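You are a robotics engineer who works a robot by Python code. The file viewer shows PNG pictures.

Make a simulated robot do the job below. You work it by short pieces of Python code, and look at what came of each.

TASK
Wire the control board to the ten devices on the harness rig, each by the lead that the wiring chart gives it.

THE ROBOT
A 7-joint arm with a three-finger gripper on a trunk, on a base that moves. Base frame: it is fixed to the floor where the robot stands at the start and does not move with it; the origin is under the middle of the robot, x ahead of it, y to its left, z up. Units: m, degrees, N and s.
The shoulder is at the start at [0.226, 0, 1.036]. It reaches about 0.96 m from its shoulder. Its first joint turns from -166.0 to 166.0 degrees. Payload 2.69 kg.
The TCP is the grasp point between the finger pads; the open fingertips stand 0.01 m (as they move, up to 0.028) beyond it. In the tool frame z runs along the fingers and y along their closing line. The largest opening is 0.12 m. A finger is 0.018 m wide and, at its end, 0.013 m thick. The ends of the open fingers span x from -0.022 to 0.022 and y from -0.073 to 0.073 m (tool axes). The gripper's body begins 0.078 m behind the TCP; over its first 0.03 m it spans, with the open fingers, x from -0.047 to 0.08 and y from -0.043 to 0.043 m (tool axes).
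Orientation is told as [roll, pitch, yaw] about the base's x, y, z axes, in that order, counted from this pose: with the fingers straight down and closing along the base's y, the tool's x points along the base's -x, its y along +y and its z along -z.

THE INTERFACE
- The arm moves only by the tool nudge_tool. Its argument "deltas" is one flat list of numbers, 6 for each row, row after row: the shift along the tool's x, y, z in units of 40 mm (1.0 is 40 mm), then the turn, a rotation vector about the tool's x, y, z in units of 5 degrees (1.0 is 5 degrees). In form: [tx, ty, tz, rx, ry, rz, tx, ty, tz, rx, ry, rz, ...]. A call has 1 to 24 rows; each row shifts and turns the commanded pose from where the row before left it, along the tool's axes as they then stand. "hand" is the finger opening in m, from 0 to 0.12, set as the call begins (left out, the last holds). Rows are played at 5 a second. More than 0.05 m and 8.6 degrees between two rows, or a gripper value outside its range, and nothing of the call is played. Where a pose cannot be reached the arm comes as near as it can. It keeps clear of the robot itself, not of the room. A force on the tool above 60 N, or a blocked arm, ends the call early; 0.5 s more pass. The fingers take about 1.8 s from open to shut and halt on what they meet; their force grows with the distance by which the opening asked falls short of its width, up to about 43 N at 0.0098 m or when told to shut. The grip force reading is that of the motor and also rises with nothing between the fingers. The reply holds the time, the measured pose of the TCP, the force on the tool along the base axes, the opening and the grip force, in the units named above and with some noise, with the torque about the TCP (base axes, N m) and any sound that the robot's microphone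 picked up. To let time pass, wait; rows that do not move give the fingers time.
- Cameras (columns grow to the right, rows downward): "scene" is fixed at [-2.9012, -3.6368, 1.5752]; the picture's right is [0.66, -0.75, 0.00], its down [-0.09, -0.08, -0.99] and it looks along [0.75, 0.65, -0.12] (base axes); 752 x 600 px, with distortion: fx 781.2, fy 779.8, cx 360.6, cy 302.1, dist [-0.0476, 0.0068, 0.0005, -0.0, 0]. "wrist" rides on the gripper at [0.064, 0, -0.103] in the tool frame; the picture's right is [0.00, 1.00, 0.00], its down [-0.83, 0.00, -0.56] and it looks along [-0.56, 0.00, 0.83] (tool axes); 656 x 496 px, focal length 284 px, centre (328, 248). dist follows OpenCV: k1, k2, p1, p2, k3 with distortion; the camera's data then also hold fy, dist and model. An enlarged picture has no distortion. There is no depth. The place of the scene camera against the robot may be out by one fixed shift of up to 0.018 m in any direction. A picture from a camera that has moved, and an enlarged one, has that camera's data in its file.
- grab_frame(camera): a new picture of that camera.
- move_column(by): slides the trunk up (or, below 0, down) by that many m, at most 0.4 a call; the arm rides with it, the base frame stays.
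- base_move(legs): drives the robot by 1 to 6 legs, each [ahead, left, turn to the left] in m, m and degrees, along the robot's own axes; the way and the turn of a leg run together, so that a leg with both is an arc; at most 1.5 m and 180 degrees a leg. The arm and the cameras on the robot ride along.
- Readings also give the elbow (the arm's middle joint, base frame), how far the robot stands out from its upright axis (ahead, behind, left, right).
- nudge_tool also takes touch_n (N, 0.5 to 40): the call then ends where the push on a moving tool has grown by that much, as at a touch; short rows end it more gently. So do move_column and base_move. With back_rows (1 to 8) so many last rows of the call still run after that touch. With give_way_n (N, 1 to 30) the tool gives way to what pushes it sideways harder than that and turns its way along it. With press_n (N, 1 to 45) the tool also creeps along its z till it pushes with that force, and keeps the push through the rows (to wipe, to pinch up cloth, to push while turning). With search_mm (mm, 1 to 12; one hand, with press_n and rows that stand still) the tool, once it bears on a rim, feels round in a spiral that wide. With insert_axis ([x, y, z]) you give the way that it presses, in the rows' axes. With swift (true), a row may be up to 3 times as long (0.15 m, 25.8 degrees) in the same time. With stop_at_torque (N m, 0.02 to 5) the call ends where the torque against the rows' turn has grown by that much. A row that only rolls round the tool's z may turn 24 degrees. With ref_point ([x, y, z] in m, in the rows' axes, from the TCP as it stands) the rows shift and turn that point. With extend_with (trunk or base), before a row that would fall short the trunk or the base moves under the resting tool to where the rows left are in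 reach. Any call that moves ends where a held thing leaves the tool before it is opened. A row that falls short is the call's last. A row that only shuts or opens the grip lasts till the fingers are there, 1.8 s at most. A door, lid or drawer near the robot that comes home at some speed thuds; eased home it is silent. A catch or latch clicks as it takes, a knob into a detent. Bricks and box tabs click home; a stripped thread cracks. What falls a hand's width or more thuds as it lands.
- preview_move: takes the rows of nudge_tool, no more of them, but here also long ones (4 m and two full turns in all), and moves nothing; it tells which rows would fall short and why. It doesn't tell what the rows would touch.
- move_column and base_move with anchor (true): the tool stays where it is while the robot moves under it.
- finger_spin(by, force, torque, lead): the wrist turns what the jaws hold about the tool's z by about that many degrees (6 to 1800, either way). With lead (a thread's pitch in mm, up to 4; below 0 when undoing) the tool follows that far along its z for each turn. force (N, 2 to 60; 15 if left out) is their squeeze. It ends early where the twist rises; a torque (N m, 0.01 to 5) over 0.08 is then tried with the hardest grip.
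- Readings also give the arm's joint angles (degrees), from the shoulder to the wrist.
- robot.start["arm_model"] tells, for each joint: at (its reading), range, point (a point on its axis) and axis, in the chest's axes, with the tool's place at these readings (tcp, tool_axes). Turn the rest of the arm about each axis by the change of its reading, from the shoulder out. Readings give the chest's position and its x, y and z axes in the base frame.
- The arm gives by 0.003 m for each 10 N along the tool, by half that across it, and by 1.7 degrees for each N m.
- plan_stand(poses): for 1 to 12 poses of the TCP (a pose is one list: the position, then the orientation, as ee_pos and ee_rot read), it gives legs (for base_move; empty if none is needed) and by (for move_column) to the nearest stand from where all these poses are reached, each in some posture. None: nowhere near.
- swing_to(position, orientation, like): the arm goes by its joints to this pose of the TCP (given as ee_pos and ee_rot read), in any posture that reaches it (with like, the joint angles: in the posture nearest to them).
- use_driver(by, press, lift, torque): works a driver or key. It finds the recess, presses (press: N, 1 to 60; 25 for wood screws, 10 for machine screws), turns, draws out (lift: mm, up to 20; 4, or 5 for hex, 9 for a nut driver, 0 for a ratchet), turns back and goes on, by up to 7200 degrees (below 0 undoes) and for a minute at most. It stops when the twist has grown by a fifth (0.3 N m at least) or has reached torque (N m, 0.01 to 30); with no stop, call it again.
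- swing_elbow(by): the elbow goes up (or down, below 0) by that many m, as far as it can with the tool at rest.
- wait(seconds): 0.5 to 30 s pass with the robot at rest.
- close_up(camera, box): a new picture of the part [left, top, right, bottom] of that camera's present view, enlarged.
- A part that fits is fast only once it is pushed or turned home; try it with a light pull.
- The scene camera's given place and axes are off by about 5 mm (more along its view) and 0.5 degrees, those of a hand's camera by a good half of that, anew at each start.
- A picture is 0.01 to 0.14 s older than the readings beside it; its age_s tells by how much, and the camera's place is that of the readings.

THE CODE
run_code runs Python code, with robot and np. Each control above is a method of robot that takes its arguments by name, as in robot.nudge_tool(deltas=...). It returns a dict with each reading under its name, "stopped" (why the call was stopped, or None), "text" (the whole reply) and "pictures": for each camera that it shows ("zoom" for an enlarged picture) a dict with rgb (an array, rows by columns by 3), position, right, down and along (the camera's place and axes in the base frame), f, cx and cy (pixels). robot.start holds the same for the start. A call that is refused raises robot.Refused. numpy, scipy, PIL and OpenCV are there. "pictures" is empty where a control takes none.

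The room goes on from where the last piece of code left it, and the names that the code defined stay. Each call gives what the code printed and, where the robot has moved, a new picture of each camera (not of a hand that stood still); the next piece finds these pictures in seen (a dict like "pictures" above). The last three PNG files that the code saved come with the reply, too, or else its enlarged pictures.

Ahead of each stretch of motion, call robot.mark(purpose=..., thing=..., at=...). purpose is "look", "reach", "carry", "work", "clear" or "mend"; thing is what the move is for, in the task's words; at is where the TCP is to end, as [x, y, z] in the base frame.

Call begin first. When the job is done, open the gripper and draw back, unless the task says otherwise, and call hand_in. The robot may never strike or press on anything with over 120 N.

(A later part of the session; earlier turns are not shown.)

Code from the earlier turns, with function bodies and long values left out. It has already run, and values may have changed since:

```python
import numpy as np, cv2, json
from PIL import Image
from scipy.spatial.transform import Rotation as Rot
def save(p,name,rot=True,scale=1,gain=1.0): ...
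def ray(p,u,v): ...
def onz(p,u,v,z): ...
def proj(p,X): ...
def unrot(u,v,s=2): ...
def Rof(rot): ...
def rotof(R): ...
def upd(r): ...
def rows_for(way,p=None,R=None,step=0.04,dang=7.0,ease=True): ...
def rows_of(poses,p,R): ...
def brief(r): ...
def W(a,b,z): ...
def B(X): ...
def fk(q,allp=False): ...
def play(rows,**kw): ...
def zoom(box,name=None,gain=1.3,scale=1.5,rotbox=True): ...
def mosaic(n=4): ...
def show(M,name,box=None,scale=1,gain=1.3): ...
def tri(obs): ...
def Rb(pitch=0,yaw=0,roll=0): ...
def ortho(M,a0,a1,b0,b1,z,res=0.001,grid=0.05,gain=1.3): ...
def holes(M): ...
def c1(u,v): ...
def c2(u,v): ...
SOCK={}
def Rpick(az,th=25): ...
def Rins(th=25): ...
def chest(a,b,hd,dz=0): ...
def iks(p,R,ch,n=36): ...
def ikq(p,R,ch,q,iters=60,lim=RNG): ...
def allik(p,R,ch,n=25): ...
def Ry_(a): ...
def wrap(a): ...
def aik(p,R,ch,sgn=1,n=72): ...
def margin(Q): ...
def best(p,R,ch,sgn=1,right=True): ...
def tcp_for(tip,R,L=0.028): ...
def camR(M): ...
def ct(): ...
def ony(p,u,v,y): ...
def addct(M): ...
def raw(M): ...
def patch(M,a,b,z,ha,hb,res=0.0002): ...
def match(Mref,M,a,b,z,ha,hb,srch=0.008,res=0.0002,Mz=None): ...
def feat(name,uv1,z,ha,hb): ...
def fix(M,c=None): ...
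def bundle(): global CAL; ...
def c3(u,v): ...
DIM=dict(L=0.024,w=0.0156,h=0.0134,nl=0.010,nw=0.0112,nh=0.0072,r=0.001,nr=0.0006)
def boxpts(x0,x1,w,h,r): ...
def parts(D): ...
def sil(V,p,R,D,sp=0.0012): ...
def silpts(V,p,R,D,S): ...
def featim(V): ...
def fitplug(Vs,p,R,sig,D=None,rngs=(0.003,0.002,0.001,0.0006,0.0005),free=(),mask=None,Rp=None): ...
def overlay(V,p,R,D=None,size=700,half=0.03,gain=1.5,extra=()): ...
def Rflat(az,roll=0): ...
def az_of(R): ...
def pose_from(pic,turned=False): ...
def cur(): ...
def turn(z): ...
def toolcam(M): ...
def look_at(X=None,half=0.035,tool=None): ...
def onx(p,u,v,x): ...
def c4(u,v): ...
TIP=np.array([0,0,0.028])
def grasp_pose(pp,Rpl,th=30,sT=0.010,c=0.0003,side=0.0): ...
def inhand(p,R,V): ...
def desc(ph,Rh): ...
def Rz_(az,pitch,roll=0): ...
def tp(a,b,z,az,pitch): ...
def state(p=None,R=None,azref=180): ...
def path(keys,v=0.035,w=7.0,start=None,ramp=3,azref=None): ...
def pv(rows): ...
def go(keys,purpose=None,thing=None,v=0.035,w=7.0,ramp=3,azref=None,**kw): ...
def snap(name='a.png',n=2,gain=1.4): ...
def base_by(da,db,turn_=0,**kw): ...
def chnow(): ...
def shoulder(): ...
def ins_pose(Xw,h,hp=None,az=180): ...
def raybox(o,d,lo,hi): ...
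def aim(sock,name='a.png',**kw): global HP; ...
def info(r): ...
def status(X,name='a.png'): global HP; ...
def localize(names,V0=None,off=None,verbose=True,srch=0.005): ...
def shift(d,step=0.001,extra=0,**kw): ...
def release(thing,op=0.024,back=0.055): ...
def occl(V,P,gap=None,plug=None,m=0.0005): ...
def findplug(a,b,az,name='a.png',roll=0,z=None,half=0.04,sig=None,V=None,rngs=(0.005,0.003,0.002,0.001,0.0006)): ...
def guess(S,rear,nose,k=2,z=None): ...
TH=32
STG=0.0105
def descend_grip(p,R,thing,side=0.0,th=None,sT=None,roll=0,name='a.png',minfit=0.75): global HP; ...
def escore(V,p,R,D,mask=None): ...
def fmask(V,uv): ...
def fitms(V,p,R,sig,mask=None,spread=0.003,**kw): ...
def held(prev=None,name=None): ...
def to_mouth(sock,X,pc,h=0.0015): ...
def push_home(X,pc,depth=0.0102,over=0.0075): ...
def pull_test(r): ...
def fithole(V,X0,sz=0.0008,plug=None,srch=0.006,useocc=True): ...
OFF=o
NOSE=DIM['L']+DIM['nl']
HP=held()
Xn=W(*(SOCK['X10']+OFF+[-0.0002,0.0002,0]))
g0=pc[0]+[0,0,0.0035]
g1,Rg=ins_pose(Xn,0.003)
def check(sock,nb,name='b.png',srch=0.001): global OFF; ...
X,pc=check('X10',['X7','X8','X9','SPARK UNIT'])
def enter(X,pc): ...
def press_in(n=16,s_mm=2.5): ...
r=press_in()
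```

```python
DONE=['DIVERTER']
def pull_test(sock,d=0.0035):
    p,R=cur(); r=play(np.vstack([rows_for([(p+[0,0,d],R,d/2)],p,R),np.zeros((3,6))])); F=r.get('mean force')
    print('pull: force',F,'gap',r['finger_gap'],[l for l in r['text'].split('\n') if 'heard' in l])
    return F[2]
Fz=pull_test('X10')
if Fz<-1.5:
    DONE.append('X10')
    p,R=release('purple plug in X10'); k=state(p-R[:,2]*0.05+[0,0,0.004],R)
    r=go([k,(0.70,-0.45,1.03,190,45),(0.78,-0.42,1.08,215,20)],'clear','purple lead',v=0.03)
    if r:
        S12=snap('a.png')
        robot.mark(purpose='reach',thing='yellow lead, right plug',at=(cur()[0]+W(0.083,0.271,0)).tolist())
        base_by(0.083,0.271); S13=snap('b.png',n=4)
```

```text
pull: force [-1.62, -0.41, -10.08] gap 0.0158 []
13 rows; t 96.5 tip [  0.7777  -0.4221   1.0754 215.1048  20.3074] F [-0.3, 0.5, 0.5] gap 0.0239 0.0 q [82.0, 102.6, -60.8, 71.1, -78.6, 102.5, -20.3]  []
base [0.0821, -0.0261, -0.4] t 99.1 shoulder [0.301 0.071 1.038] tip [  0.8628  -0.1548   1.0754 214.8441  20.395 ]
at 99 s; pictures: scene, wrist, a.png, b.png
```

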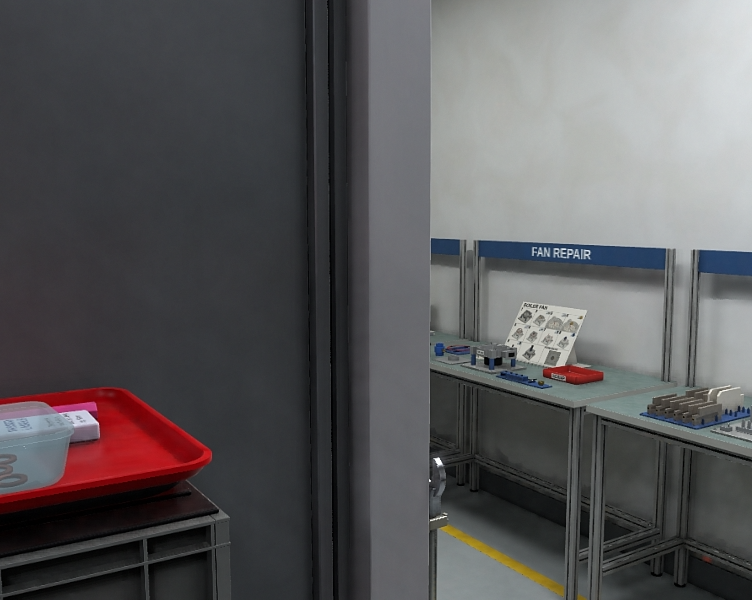

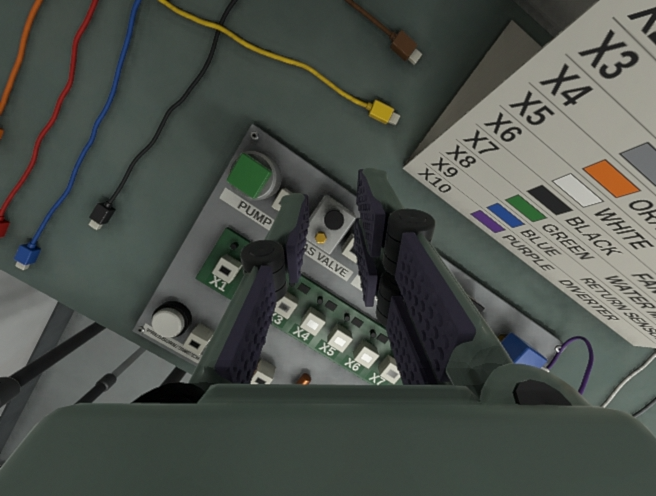

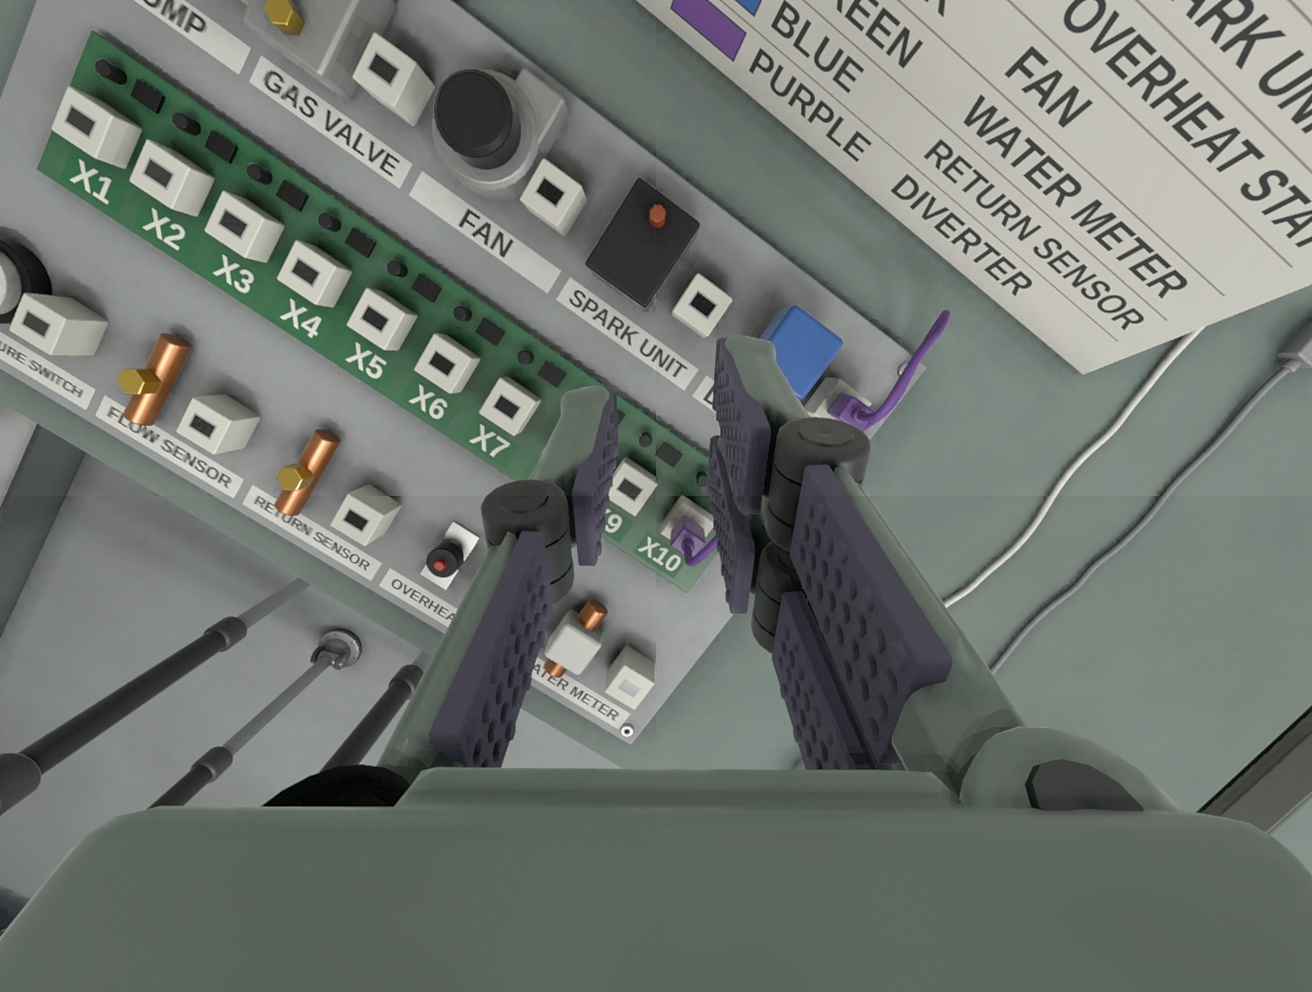

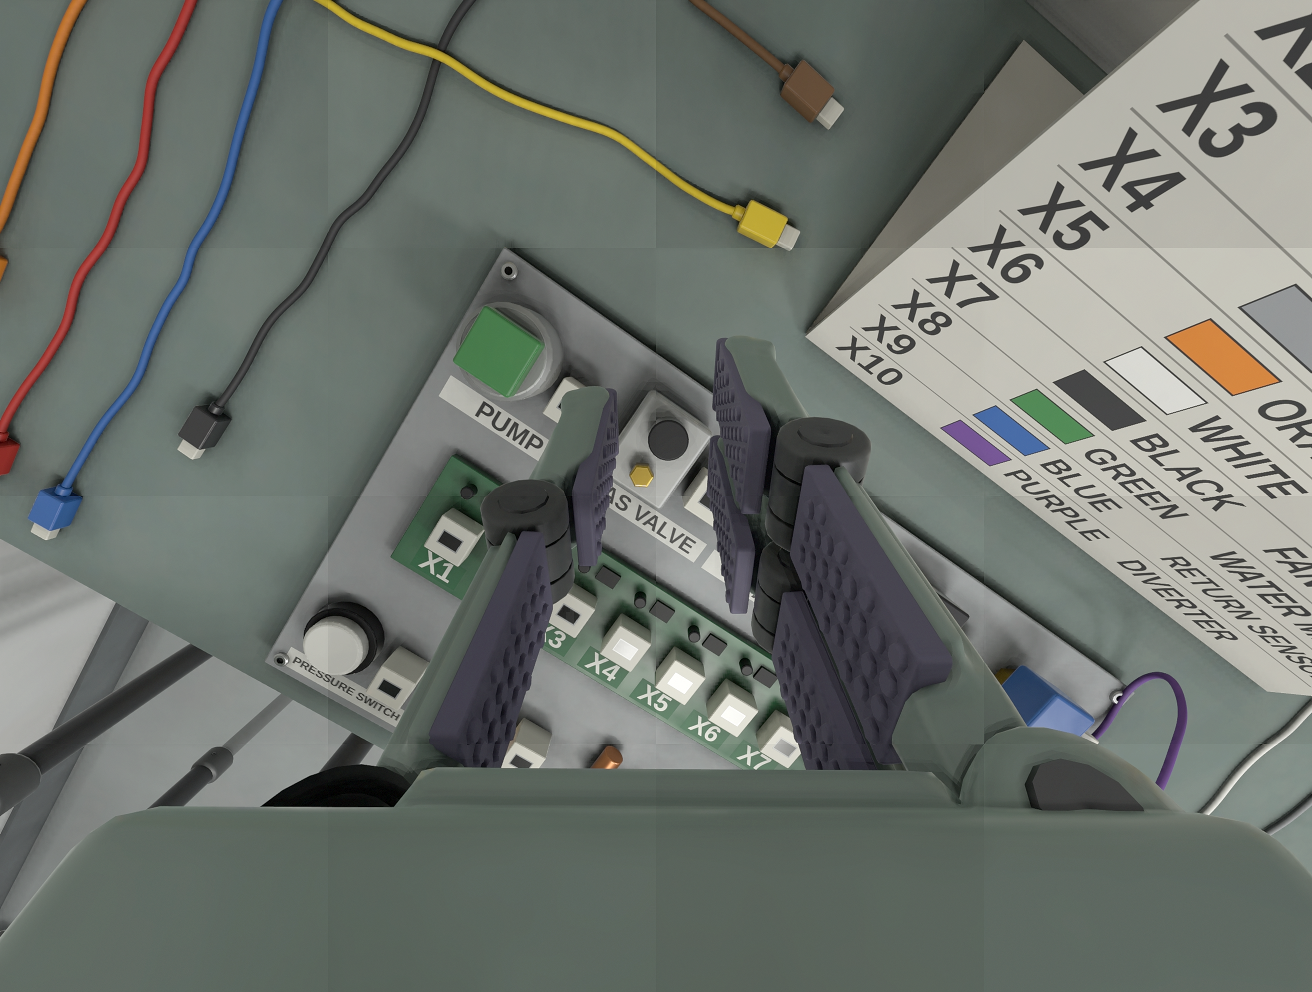

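```python
def prepick(p,R,thing,via=(),azref=180,th=None,v=0.03,h=0.024):
    g,Rg=grasp_pose(p,R,th=th or TH,sT=STG); k=state(g,Rg,azref)
    keys=[list(x) for x in via]+[(k[0],k[1],k[2]+h,k[3],k[4])]
    rows,poses=path(keys,v); t=pv(np.vstack([rows,rows_for([(g,Rg)],*poses[-1])]))
    if not t.startswith('every'): print('NOT RUN',t); return None
    robot.mark(purpose='reach',thing=thing,at=g.round(4).tolist())
    return go(keys,v=v)
def grip(p,R,side=0.0,th=None,sT=None,name='a.png',minfit=0.7,op=None):
    global HP
    th=th or TH; sT=sT or STG
    V=look_at(p+R[:,0]*0.012,0.03)
    p,R,D,inf=fitms(V,p,R,[.005,.005,.003,.02,.02,.1],mask=fmask,spread=0.006)
    V=look_at(p+R[:,0]*0.012,0.025)
    p,R,D,inf=fitms(V,p,R,[.003,.003,.003,.02,.02,.1],mask=fmask,spread=0.001)
    im1=overlay(V,p,R,size=600)
    g,Rg=grasp_pose(p,R,th=th,sT=sT,c=-0.0008,side=side); pc,Rc=V['pose']
    print('to go',(1000*B(g-pc)).round(1),'turn',np.degrees(Rot.from_matrix(Rc.T@Rg).magnitude()).round(1),'fit',round(inf['inl'],2),round(inf['score'],2),'plug',B(p).round(4),'up',R[2].round(2))
    if inf['inl']<minfit or inf['score']<0.5 or np.linalg.norm((g-pc)[:2])>0.015:
        Image.fromarray(im1).save(name); print('NOT GRIPPED'); return False
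    rows=np.vstack([rows_for([(g+[0,0,0.013],Rg,0.005),(g+[0,0,0.004],Rg,0.0045),(g,Rg,0.002)],pc,Rc,dang=2),np.zeros((2,6))])
    r=play(rows,touch_n=7); F=r.get('mean force') or r['wrist_force']; print((r['stopped'] or '')[:20],'F',F)
    pc2,Rc2=cur(); pg=pc2+Rc2@(Rg.T@(p-g))
    V=look_at(tool=[0.004,0,0.028],half=0.026); p2,R2,D,inf=fitms(V,pg,R,[.003,.003,.003,.02,.02,.1],mask=fmask,spread=0.003)
    left=1000*B(grasp_pose(p2,R2,th=th,sT=sT,c=0)[0]-V['pose'][0]); print('left',left.round(1),round(inf['inl'],2),round(inf['score'],2))
    if left[2]<-1.2 and F[2]<1.0 and left[2]>-4:
        r=play(np.vstack([rows_for([(pc2+[0,0,left[2]/1000],Rc2,0.002)],pc2,Rc2),np.zeros((2,6))])); print('lower',r.get('mean force'))
    elif left[2]<-2.0 or np.abs(left[:2]).max()>3.5:
        Image.fromarray(np.hstack([im1,overlay(V,p2,R2,size=600)])).save(name); print('NOT GRIPPED'); return False
    r=play(np.zeros((1,6)),hand=0.004); print(info(r))
    ph,Rh=inhand(p2,R2,V); ph[1]=-0.0003; HP=(ph,Rh)
    V=look_at(tool=[0.004,0,0.028],half=0.026); pc,Rc=V['pose']
    p,R,D,inf=fitms(V,pc+Rc@ph,Rc@Rh,[.002,.0005,.002,.03,.03,.03],spread=0.003); HP=inhand(p,R,V); print('in hand',desc(*HP),round(inf['inl'],2),round(inf['score'],2))
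    Image.fromarray(np.hstack([im1,overlay(V,p,R,size=600)])).save(name)
    return 0.0145<r['finger_gap']<0.017
o=localize(['X1','X3','PRESSURE SWITCH'],off=np.array([0,-0.002,0]),srch=0.008)
if o is not None: OFF=o
p,R,V=findplug(*guess(S13,(745,215),(797,239)),name='b.png')
r=prepick(p,R,'yellow lead, right plug',via=[(0.945,-0.135,0.975,265,-12)],azref=280)
if r: ok=grip(p,R)
```

```text
offset mm [ 2.6 -2.4 -3.4] sd/0.1mm [0.29 0.16 0.5 ] [('X1', 0.96, np.float64(0.14)), ('PRESSURE SWITCH', 0.9, np.float64(0.14))]
plug [ 0.9712 -0.1389  0.8679] az -79.2 up [-0.02 -0.01  1.  ] fit 0.95 76
15 rows; t 102.6 tip [  0.9731  -0.1475   0.9026 280.7903 -31.8013] F [0.0, 0.3, -0.2] gap 0.0239 0.1 q [55.2, 103.0, -97.1, 60.4, -106.4, 96.6, -80.2]  []
to go [ -1.5   0.4 -28.9] turn 0.2 fit 0.98 1.0 plug [ 0.9697 -0.1369  0.8695] up [-0. -0.  1.]
 F [-0.06, -0.03, 1.44]
left [-0.9  0.1  0.2] 1.0 1.0
({'time_s': 105.7, 'wrist_force': [0.3, -0.6, 1.3], 'mean force': [0.78, 0.16, 2.12], 'moment': [-0.05, 0.0, 0.02], 'finger_gap': 0.0159, 'grip_force': 42.9}, [])
in hand {'pos': [10.7, -0.3, 27.6], 'theta': np.float64(31.0), 'yaw': np.float64(0.2), 'roll': np.float64(0.2)} 0.9 0.97
at 106 s; pictures: scene, wrist, b.png, a.png
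```

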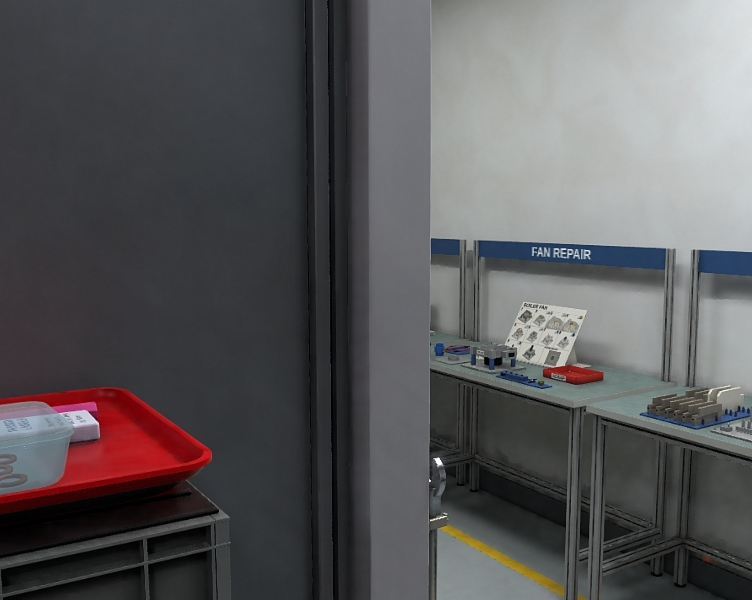

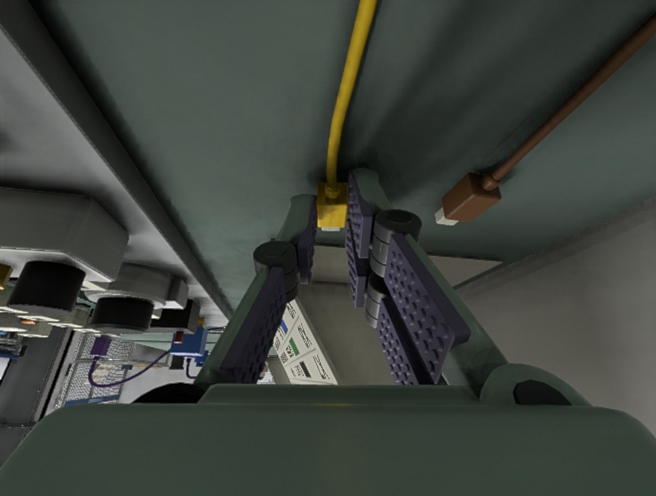

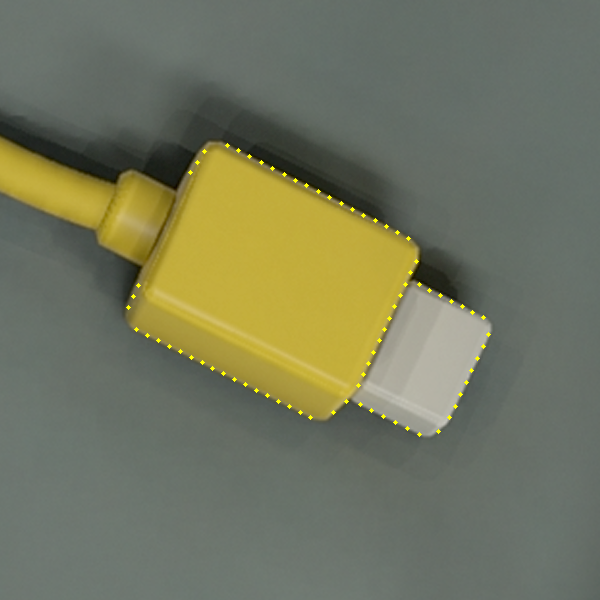

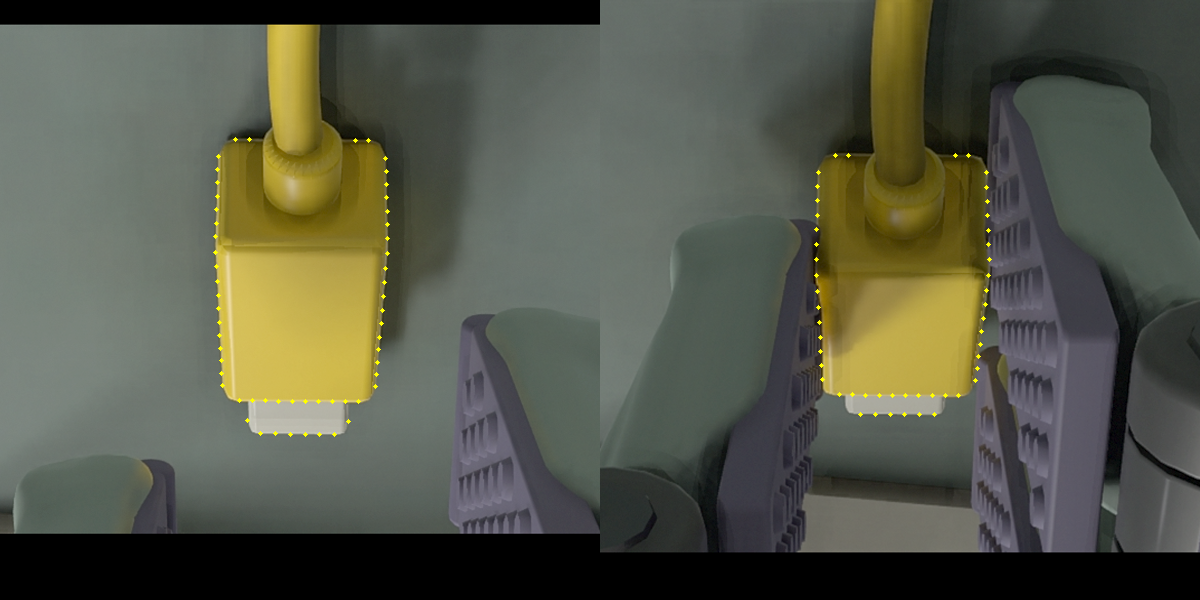

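```python
r=go([(0.968,-0.135,0.915,281,-28),(0.935,-0.03,1.04,250,10),(0.88,0.035,1.16,205,42)],'carry','yellow lead, first plug to GAS VALVE',v=0.028,azref=281)
if r: S14=snap('a.png',n=4)
```

```text
19 rows; t 110.0 tip [  0.8738   0.0361   1.1566 205.3854  41.6958] F [1.1, -0.4, -0.4] gap 0.0159 43.1 q [82.2, 106.6, -55.8, 96.4, -79.1, 80.2, 16.2]  []
at 110 s; pictures: scene, wrist, a.png
```

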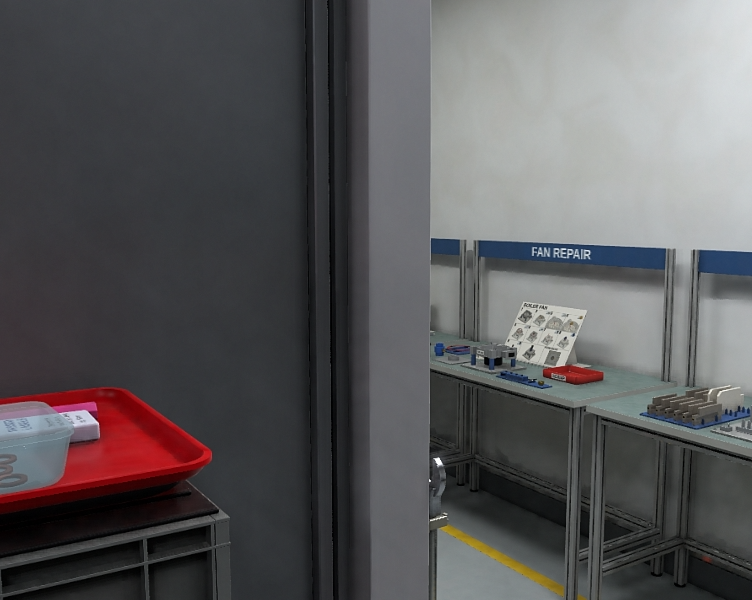

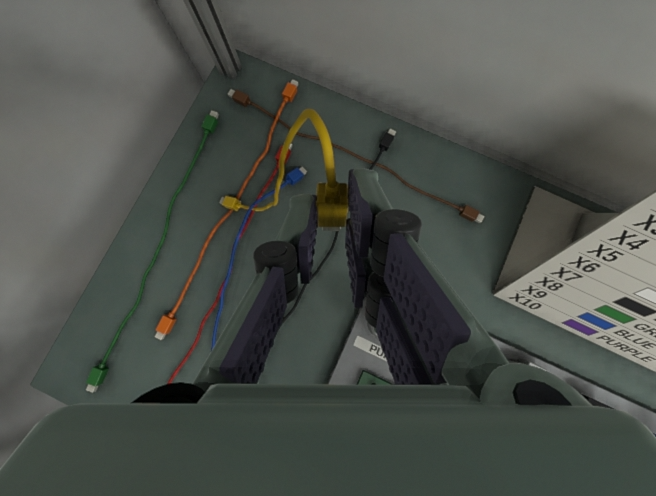

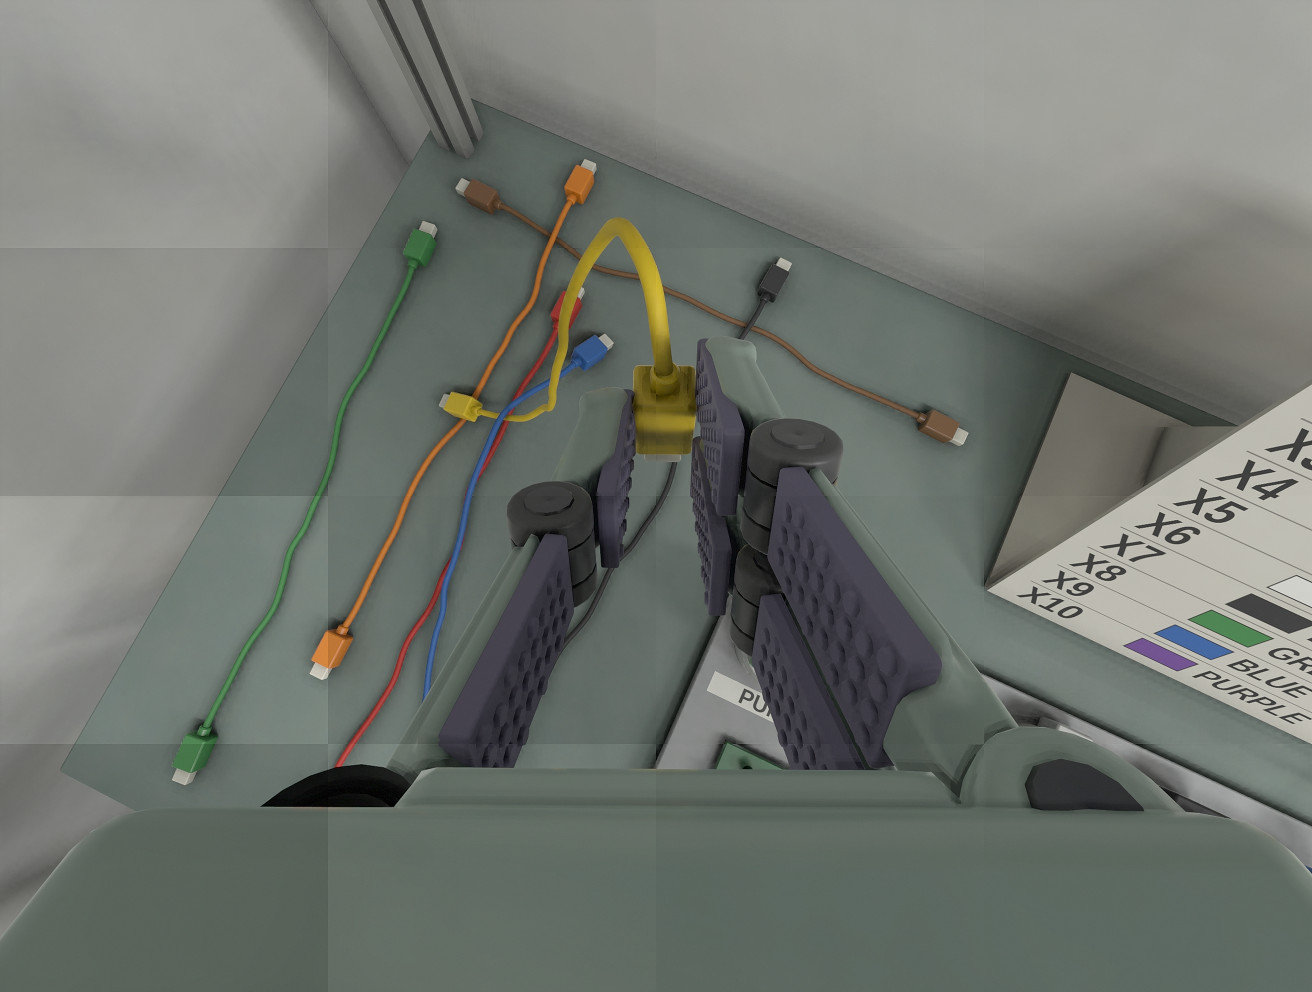

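```python
r=go([(0.86,0.06,1.22,190,54),(0.845,0.06,1.265,181,58)],'carry','yellow lead, first plug to GAS VALVE',v=0.015)
if r: S15=snap('a.png',n=2)
```

```text
10 rows; t 112.7 tip [  0.8465   0.0604   1.2635 181.1552  58.2983] F [-0.4, -0.8, -1.0] gap 0.0159 43.3 q [79.4, 112.7, -45.5, 106.5, -100.5, 87.8, 51.1]  []
at 114 s; pictures: scene, wrist, a.png
```

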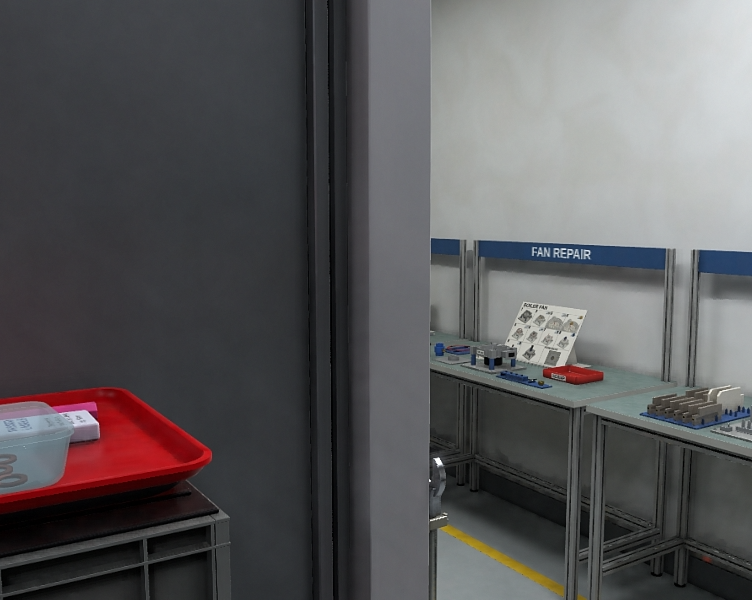

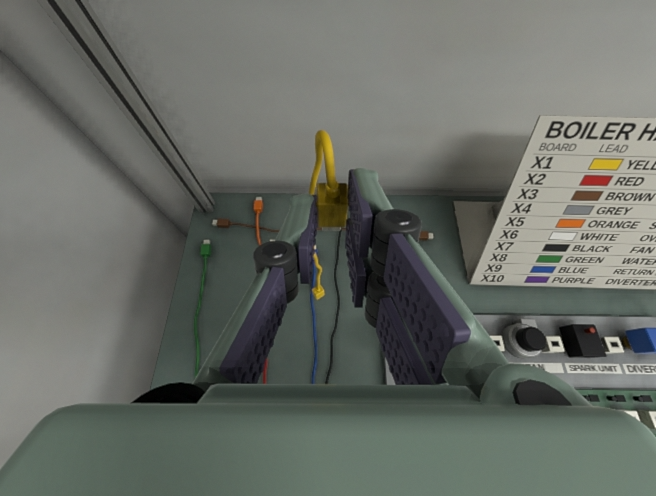

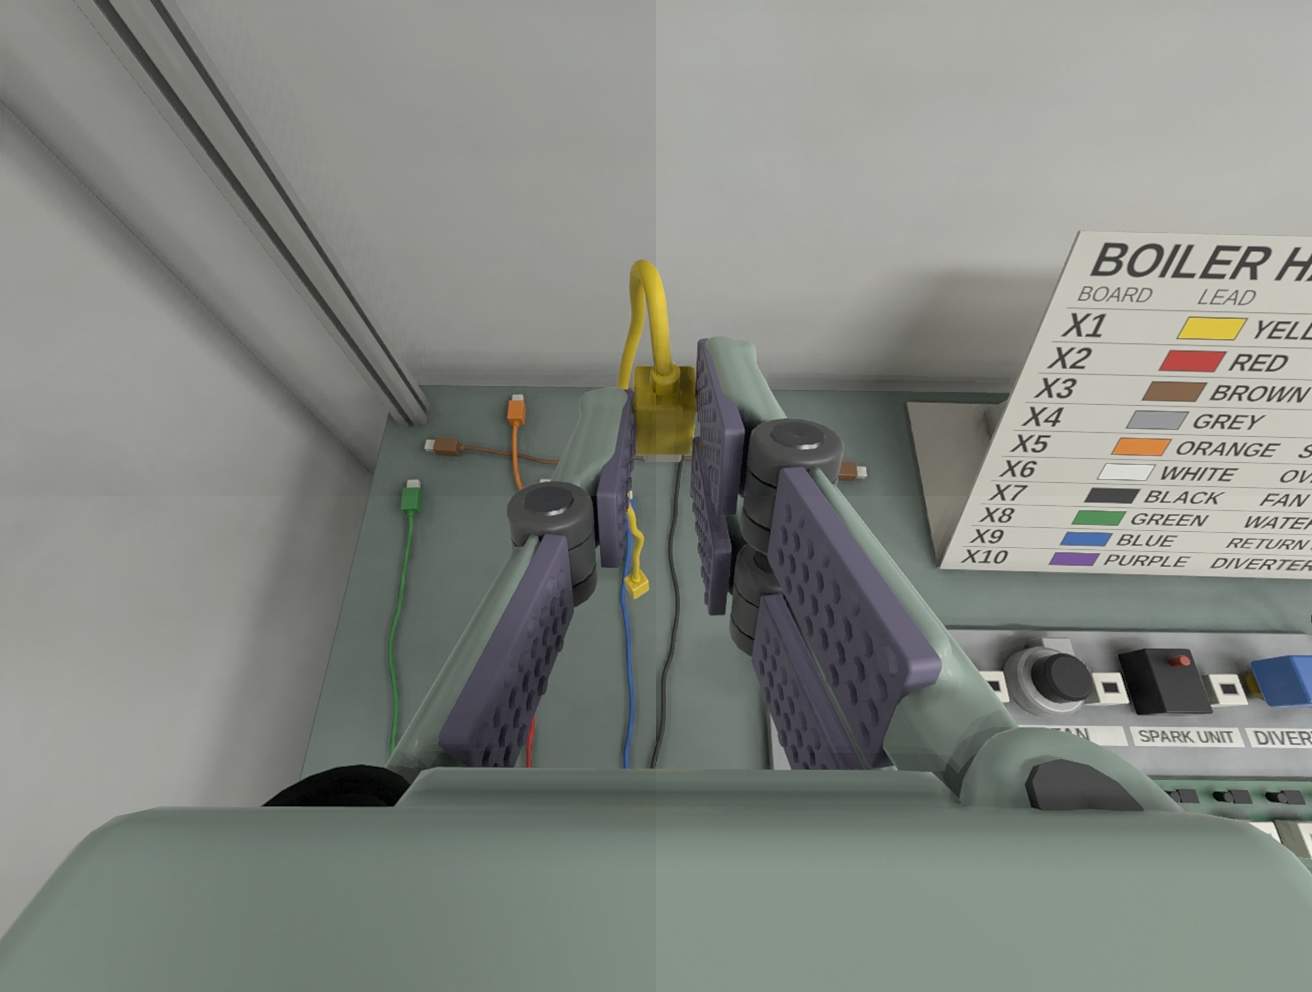

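```python
def dangle(name='a.png',k=1.0):
    pc,Rc=cur(); tipw=pc+Rc@TIP
    V=look_at(tipw+W(0.05,0,-0.33),0.09); show(V,name,scale=k*1.5,gain=1.4); return V
V=dangle()
def at_z(V,u,v,z,k=1.5): return B(onz(V,u/k,v/k,z)).round(4)
def colorblob(V,name):
    hsv=cv2.cvtColor(np.ascontiguousarray(V['rgb']),cv2.COLOR_RGB2HSV).astype(int); h,s_,v=hsv[...,0],hsv[...,1],hsv[...,2]
    return {'yellow':(h>18)&(h<35)&(s_>110),'orange':(h>6)&(h<18)&(s_>140)&(v>110),'red':((h<6)|(h>172))&(s_>130),'blue':(h>98)&(h<116)&(s_>120),'green':(h>48)&(h<75)&(s_>95),'brown':(h>5)&(h<18)&(s_>90)&(v<130),'black':(v<62)&(s_<70),'white':(v>165)&(s_<45),'grey':(s_<30)&(v>70)&(v<150)}[name]
```

```text
at 114 s; pictures: a.png
```

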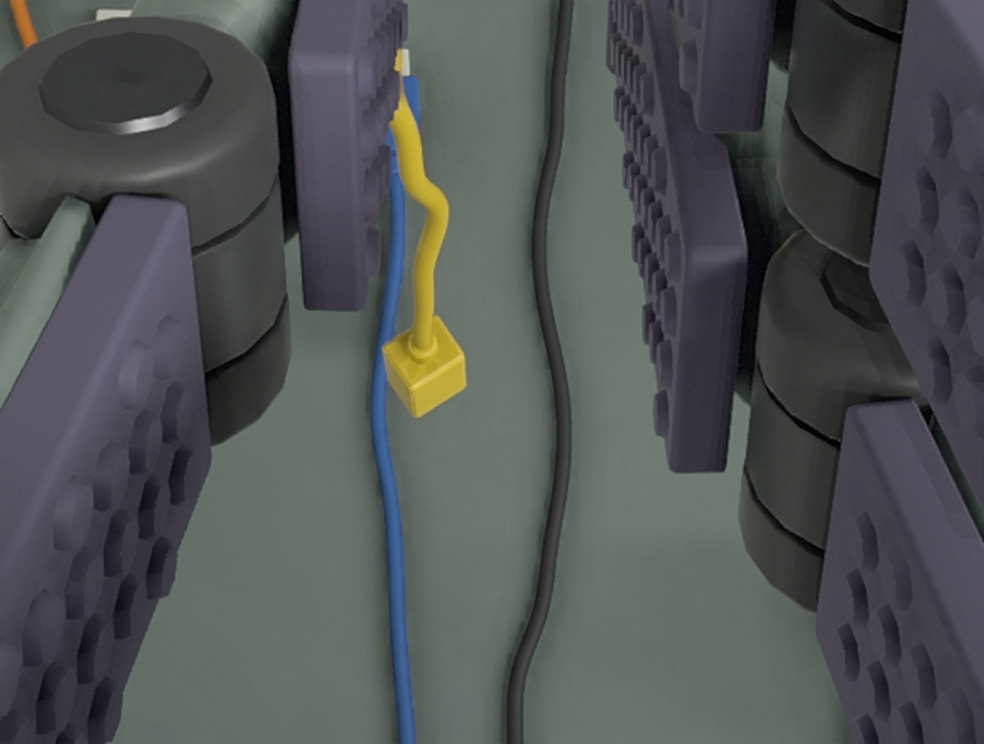

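```python
print(at_z(V,425,350,0.94))
r=go([(0.80,0.025,1.255,170,58),(0.755,0.0,1.24,160,58)],'carry','yellow lead, first plug to GAS VALVE',v=0.014,w=3)
if r: V=dangle()
```

```text
[0.8995 0.0766 0.94  ]
11 rows; t 116.3 tip [  0.7527   0.0028   1.2419 160.0125  57.9088] F [-0.2, -0.5, -0.2] gap 0.0159 42.6 q [83.8, 111.8, -38.5, 119.7, -103.3, 109.3, 70.0]  []
at 117 s; pictures: scene, wrist, a.png
```

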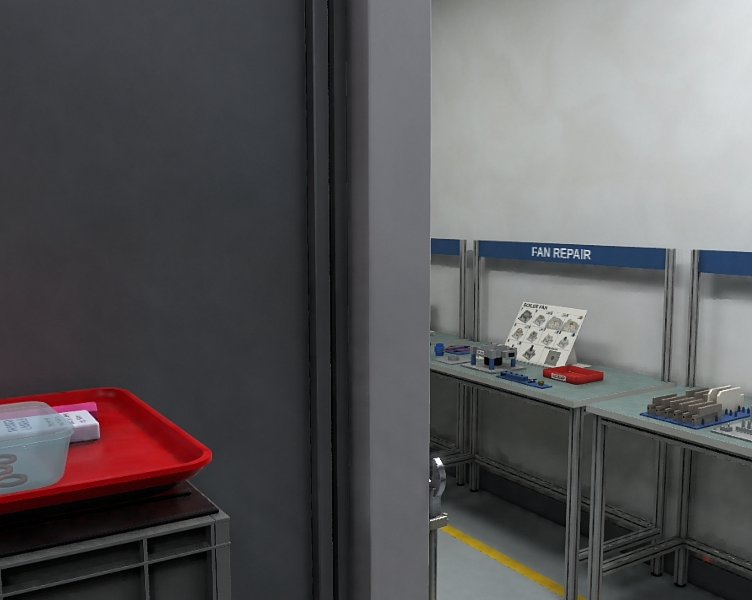

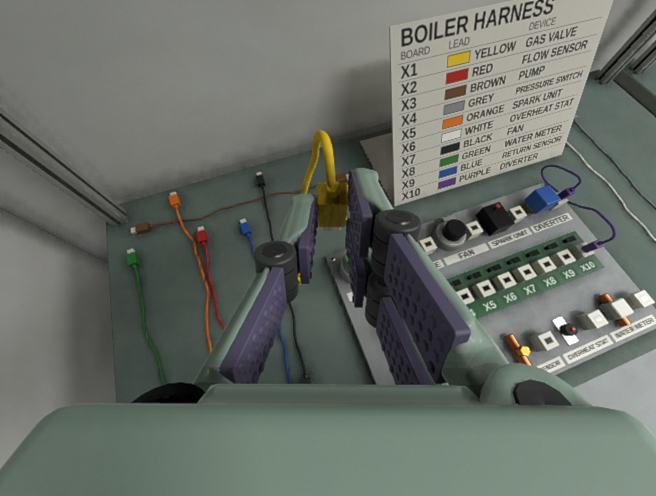

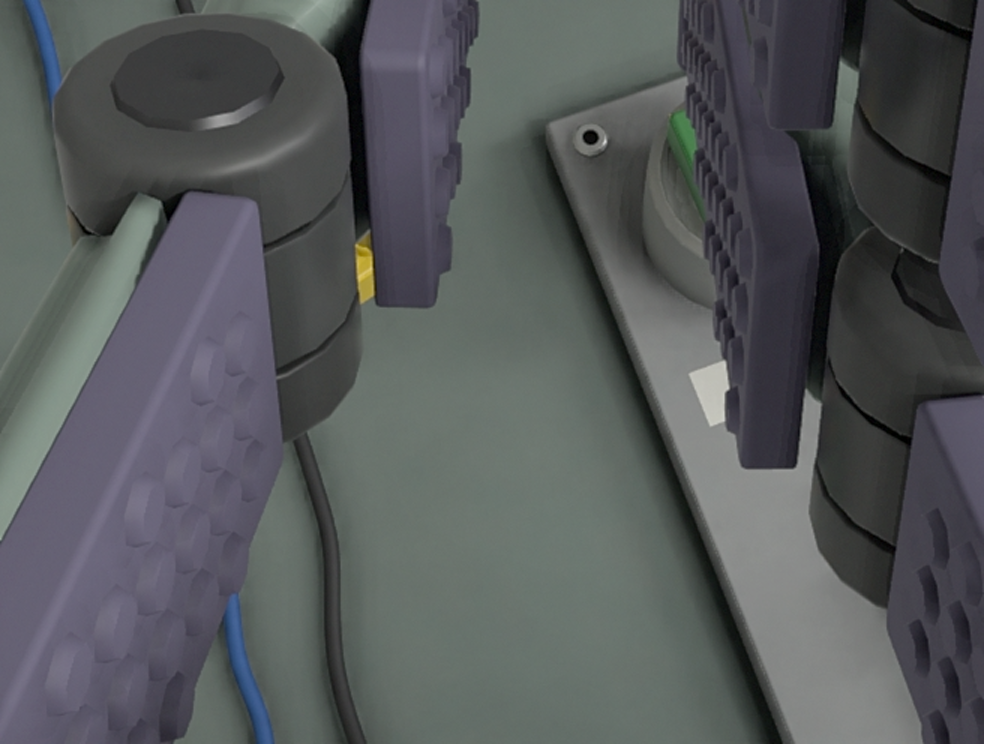

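```python
import time
def watch(color,z,n=8,dt=0.15):
    pc,Rc=cur(); tipw=pc+Rc@TIP; out=[]; ims=[]
    for i in range(n):
        V=look_at(tipw+W(0.05,0,-0.33),0.09); m=colorblob(V,color).astype(np.uint8); m2=cv2.morphologyEx(m,cv2.MORPH_OPEN,np.ones((9,9),np.uint8))
        yy,xx=np.nonzero(m2)
        if len(yy)>20: ok=yy>yy.max()-45; out.append(B(onz(V,xx[ok].mean(),yy[ok].mean(),z))[:2].round(3).tolist())
        else: out.append(None)
        ims.append(V['rgb'][60:420,180:480]); time.sleep(dt)
    print(out); save(np.vstack([np.hstack(ims[:n//2]),np.hstack(ims[n//2:])]),'a.png',rot=False,gain=1.4); return out
o_=watch('yellow',0.91)
```

```text
[[0.816, 0.003], [0.816, 0.003], [0.816, 0.003], [0.816, 0.003], [0.816, 0.003], [0.816, 0.003], [0.816, 0.003], [0.816, 0.003]]
at 120 s; pictures: a.png
```

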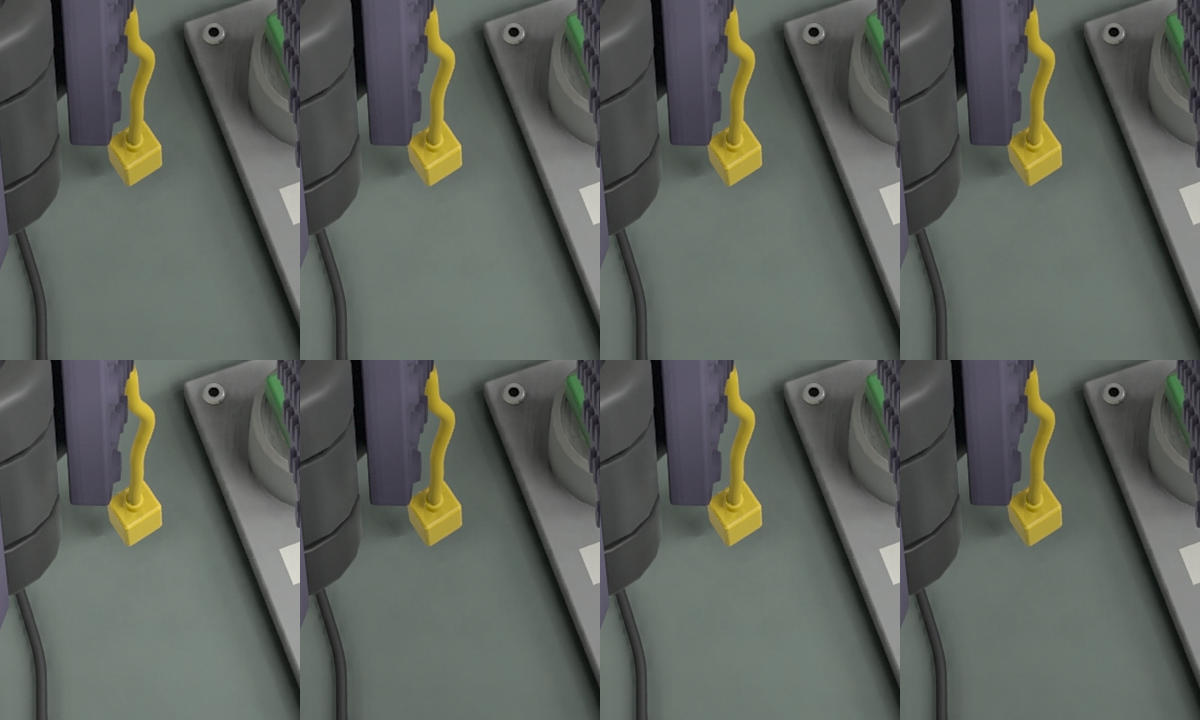

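```python
r=go([(0.762,0.005,1.215,160,58),(0.80,0.007,1.165,163,58),(0.865,-0.01,1.095,170,58)],'carry','yellow lead, first plug to GAS VALVE',v=0.016,w=3)
if r: S16=snap('a.png',n=2)
```

```text
14 rows; t 123.4 tip [  0.8664  -0.0131   1.0939 169.3064  57.9594] F [0.2, 0.4, 0.4] gap 0.0159 43.0 q [86.8, 97.7, -60.6, 123.6, -119.8, 85.2, 64.0]  []
at 123 s; pictures: scene, wrist, a.png
```

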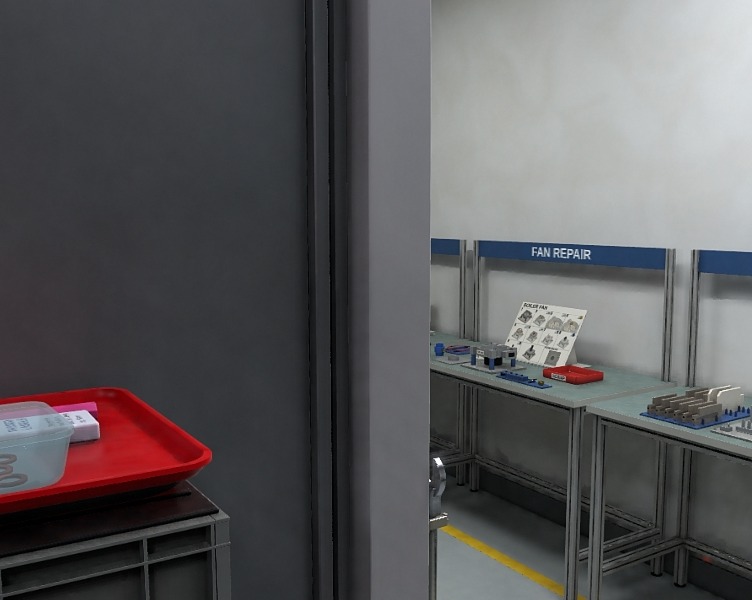

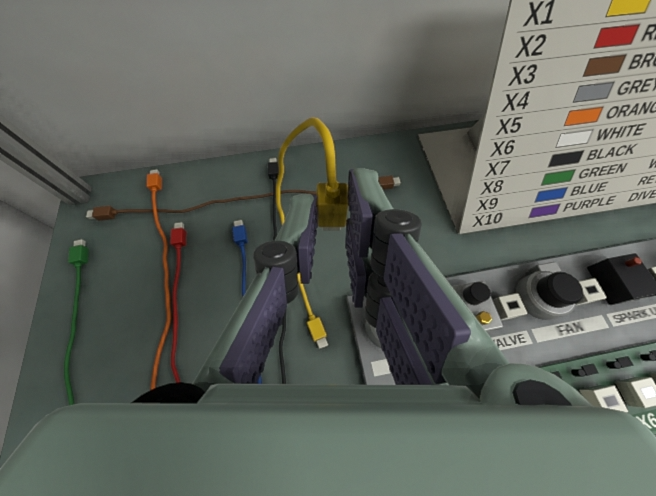

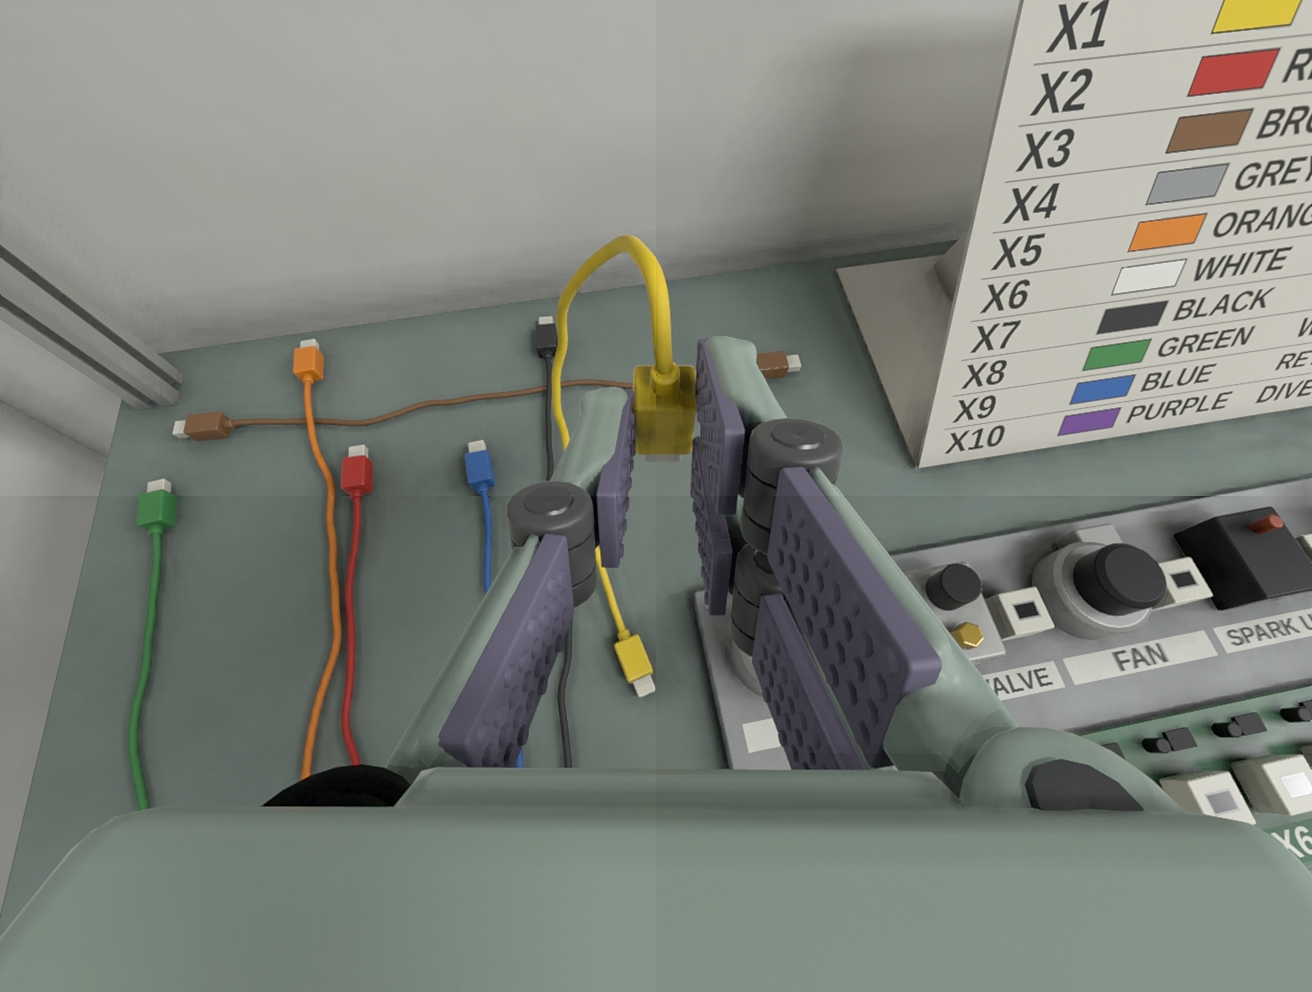

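```python
def free_holes(sock,n=5):
    V=raw(fix(turn(robot.grab_frame(camera='wrist')['pictures']['wrist']))); out=[]
    for s_ in SOCK:
        if s_ in DONE or s_==sock: continue
        u=proj(V,W(*(SOCK[s_]+OFF)))
        if 25<u[0]<631 and 20<u[1]<375 and not(255<u[0]<415 and u[1]>165): out.append((np.linalg.norm(SOCK[s_]-SOCK[sock]),s_))
    return [s_ for _,s_ in sorted(out)[:n]]
def hover(sock,via,thing,v=0.024,w=6,h=0.017,azref=180):
    global HP
    HP=held()
    g,Rg=ins_pose(W(*(SOCK[sock]+OFF)),h); k=state(g,Rg)
    keys=[list(x) for x in via]+[(k[0],k[1],k[2]+0.018,k[3],k[4]),k]
    return go(keys,'carry',thing,v=v,w=w,azref=azref)
def measure(sock,name='b.png',srch=0.005):
    global OFF
    nb=free_holes(sock); o=localize(nb,srch=srch) if len(nb)>1 else None
    if o is not None: OFF=o
    X,pc=aim(sock,name,sz=0.0002 if o is not None else 0.002,srch=0.0012 if o is not None else srch)
    return X,pc
r=hover('GAS VALVE',[(0.878,-0.09,1.035,176,58),(0.85,-0.18,0.99,180,58)],'yellow lead, first plug to GAS VALVE')
if r: X,pc=measure('GAS VALVE'); S17=snap('c.png')
```

```text
in hand {'pos': [10.6, -0.3, 28.4], 'theta': np.float64(29.9), 'yaw': np.float64(0.2), 'roll': np.float64(0.9)} 0.87 0.91
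14 rows; t 126.6 tip [  0.8249  -0.2195   0.9396 181.5119  59.9228] F [0.1, 0.1, -0.8] gap 0.0159 43.2 q [118.8, 70.9, -72.8, 120.7, -113.4, 55.6, 15.4]  []
offset mm [ 0.6 -3.8 -1.8] sd/0.1mm [0.07 0.08 0.1 ] [('FAN', 0.97, np.float64(0.32)), ('PUMP', 1.0, np.float64(0.31)), ('SPARK UNIT', 0.86, np.float64(0.34))]
in hand {'pos': [10.1, -0.3, 29.2], 'theta': np.float64(29.9), 'yaw': np.float64(0.1), 'roll': np.float64(1.0)} 0.93 | hole [ 0.8262 -0.2184  0.8992] vs map [ 0.7 -3.5 -1.8] fit 0.99 | nose-hole mm [ 4.8 -0.8 15.4] axis [-0.003 -0.005 -1.   ]
at 127 s; pictures: scene, wrist, b.png, c.png
```

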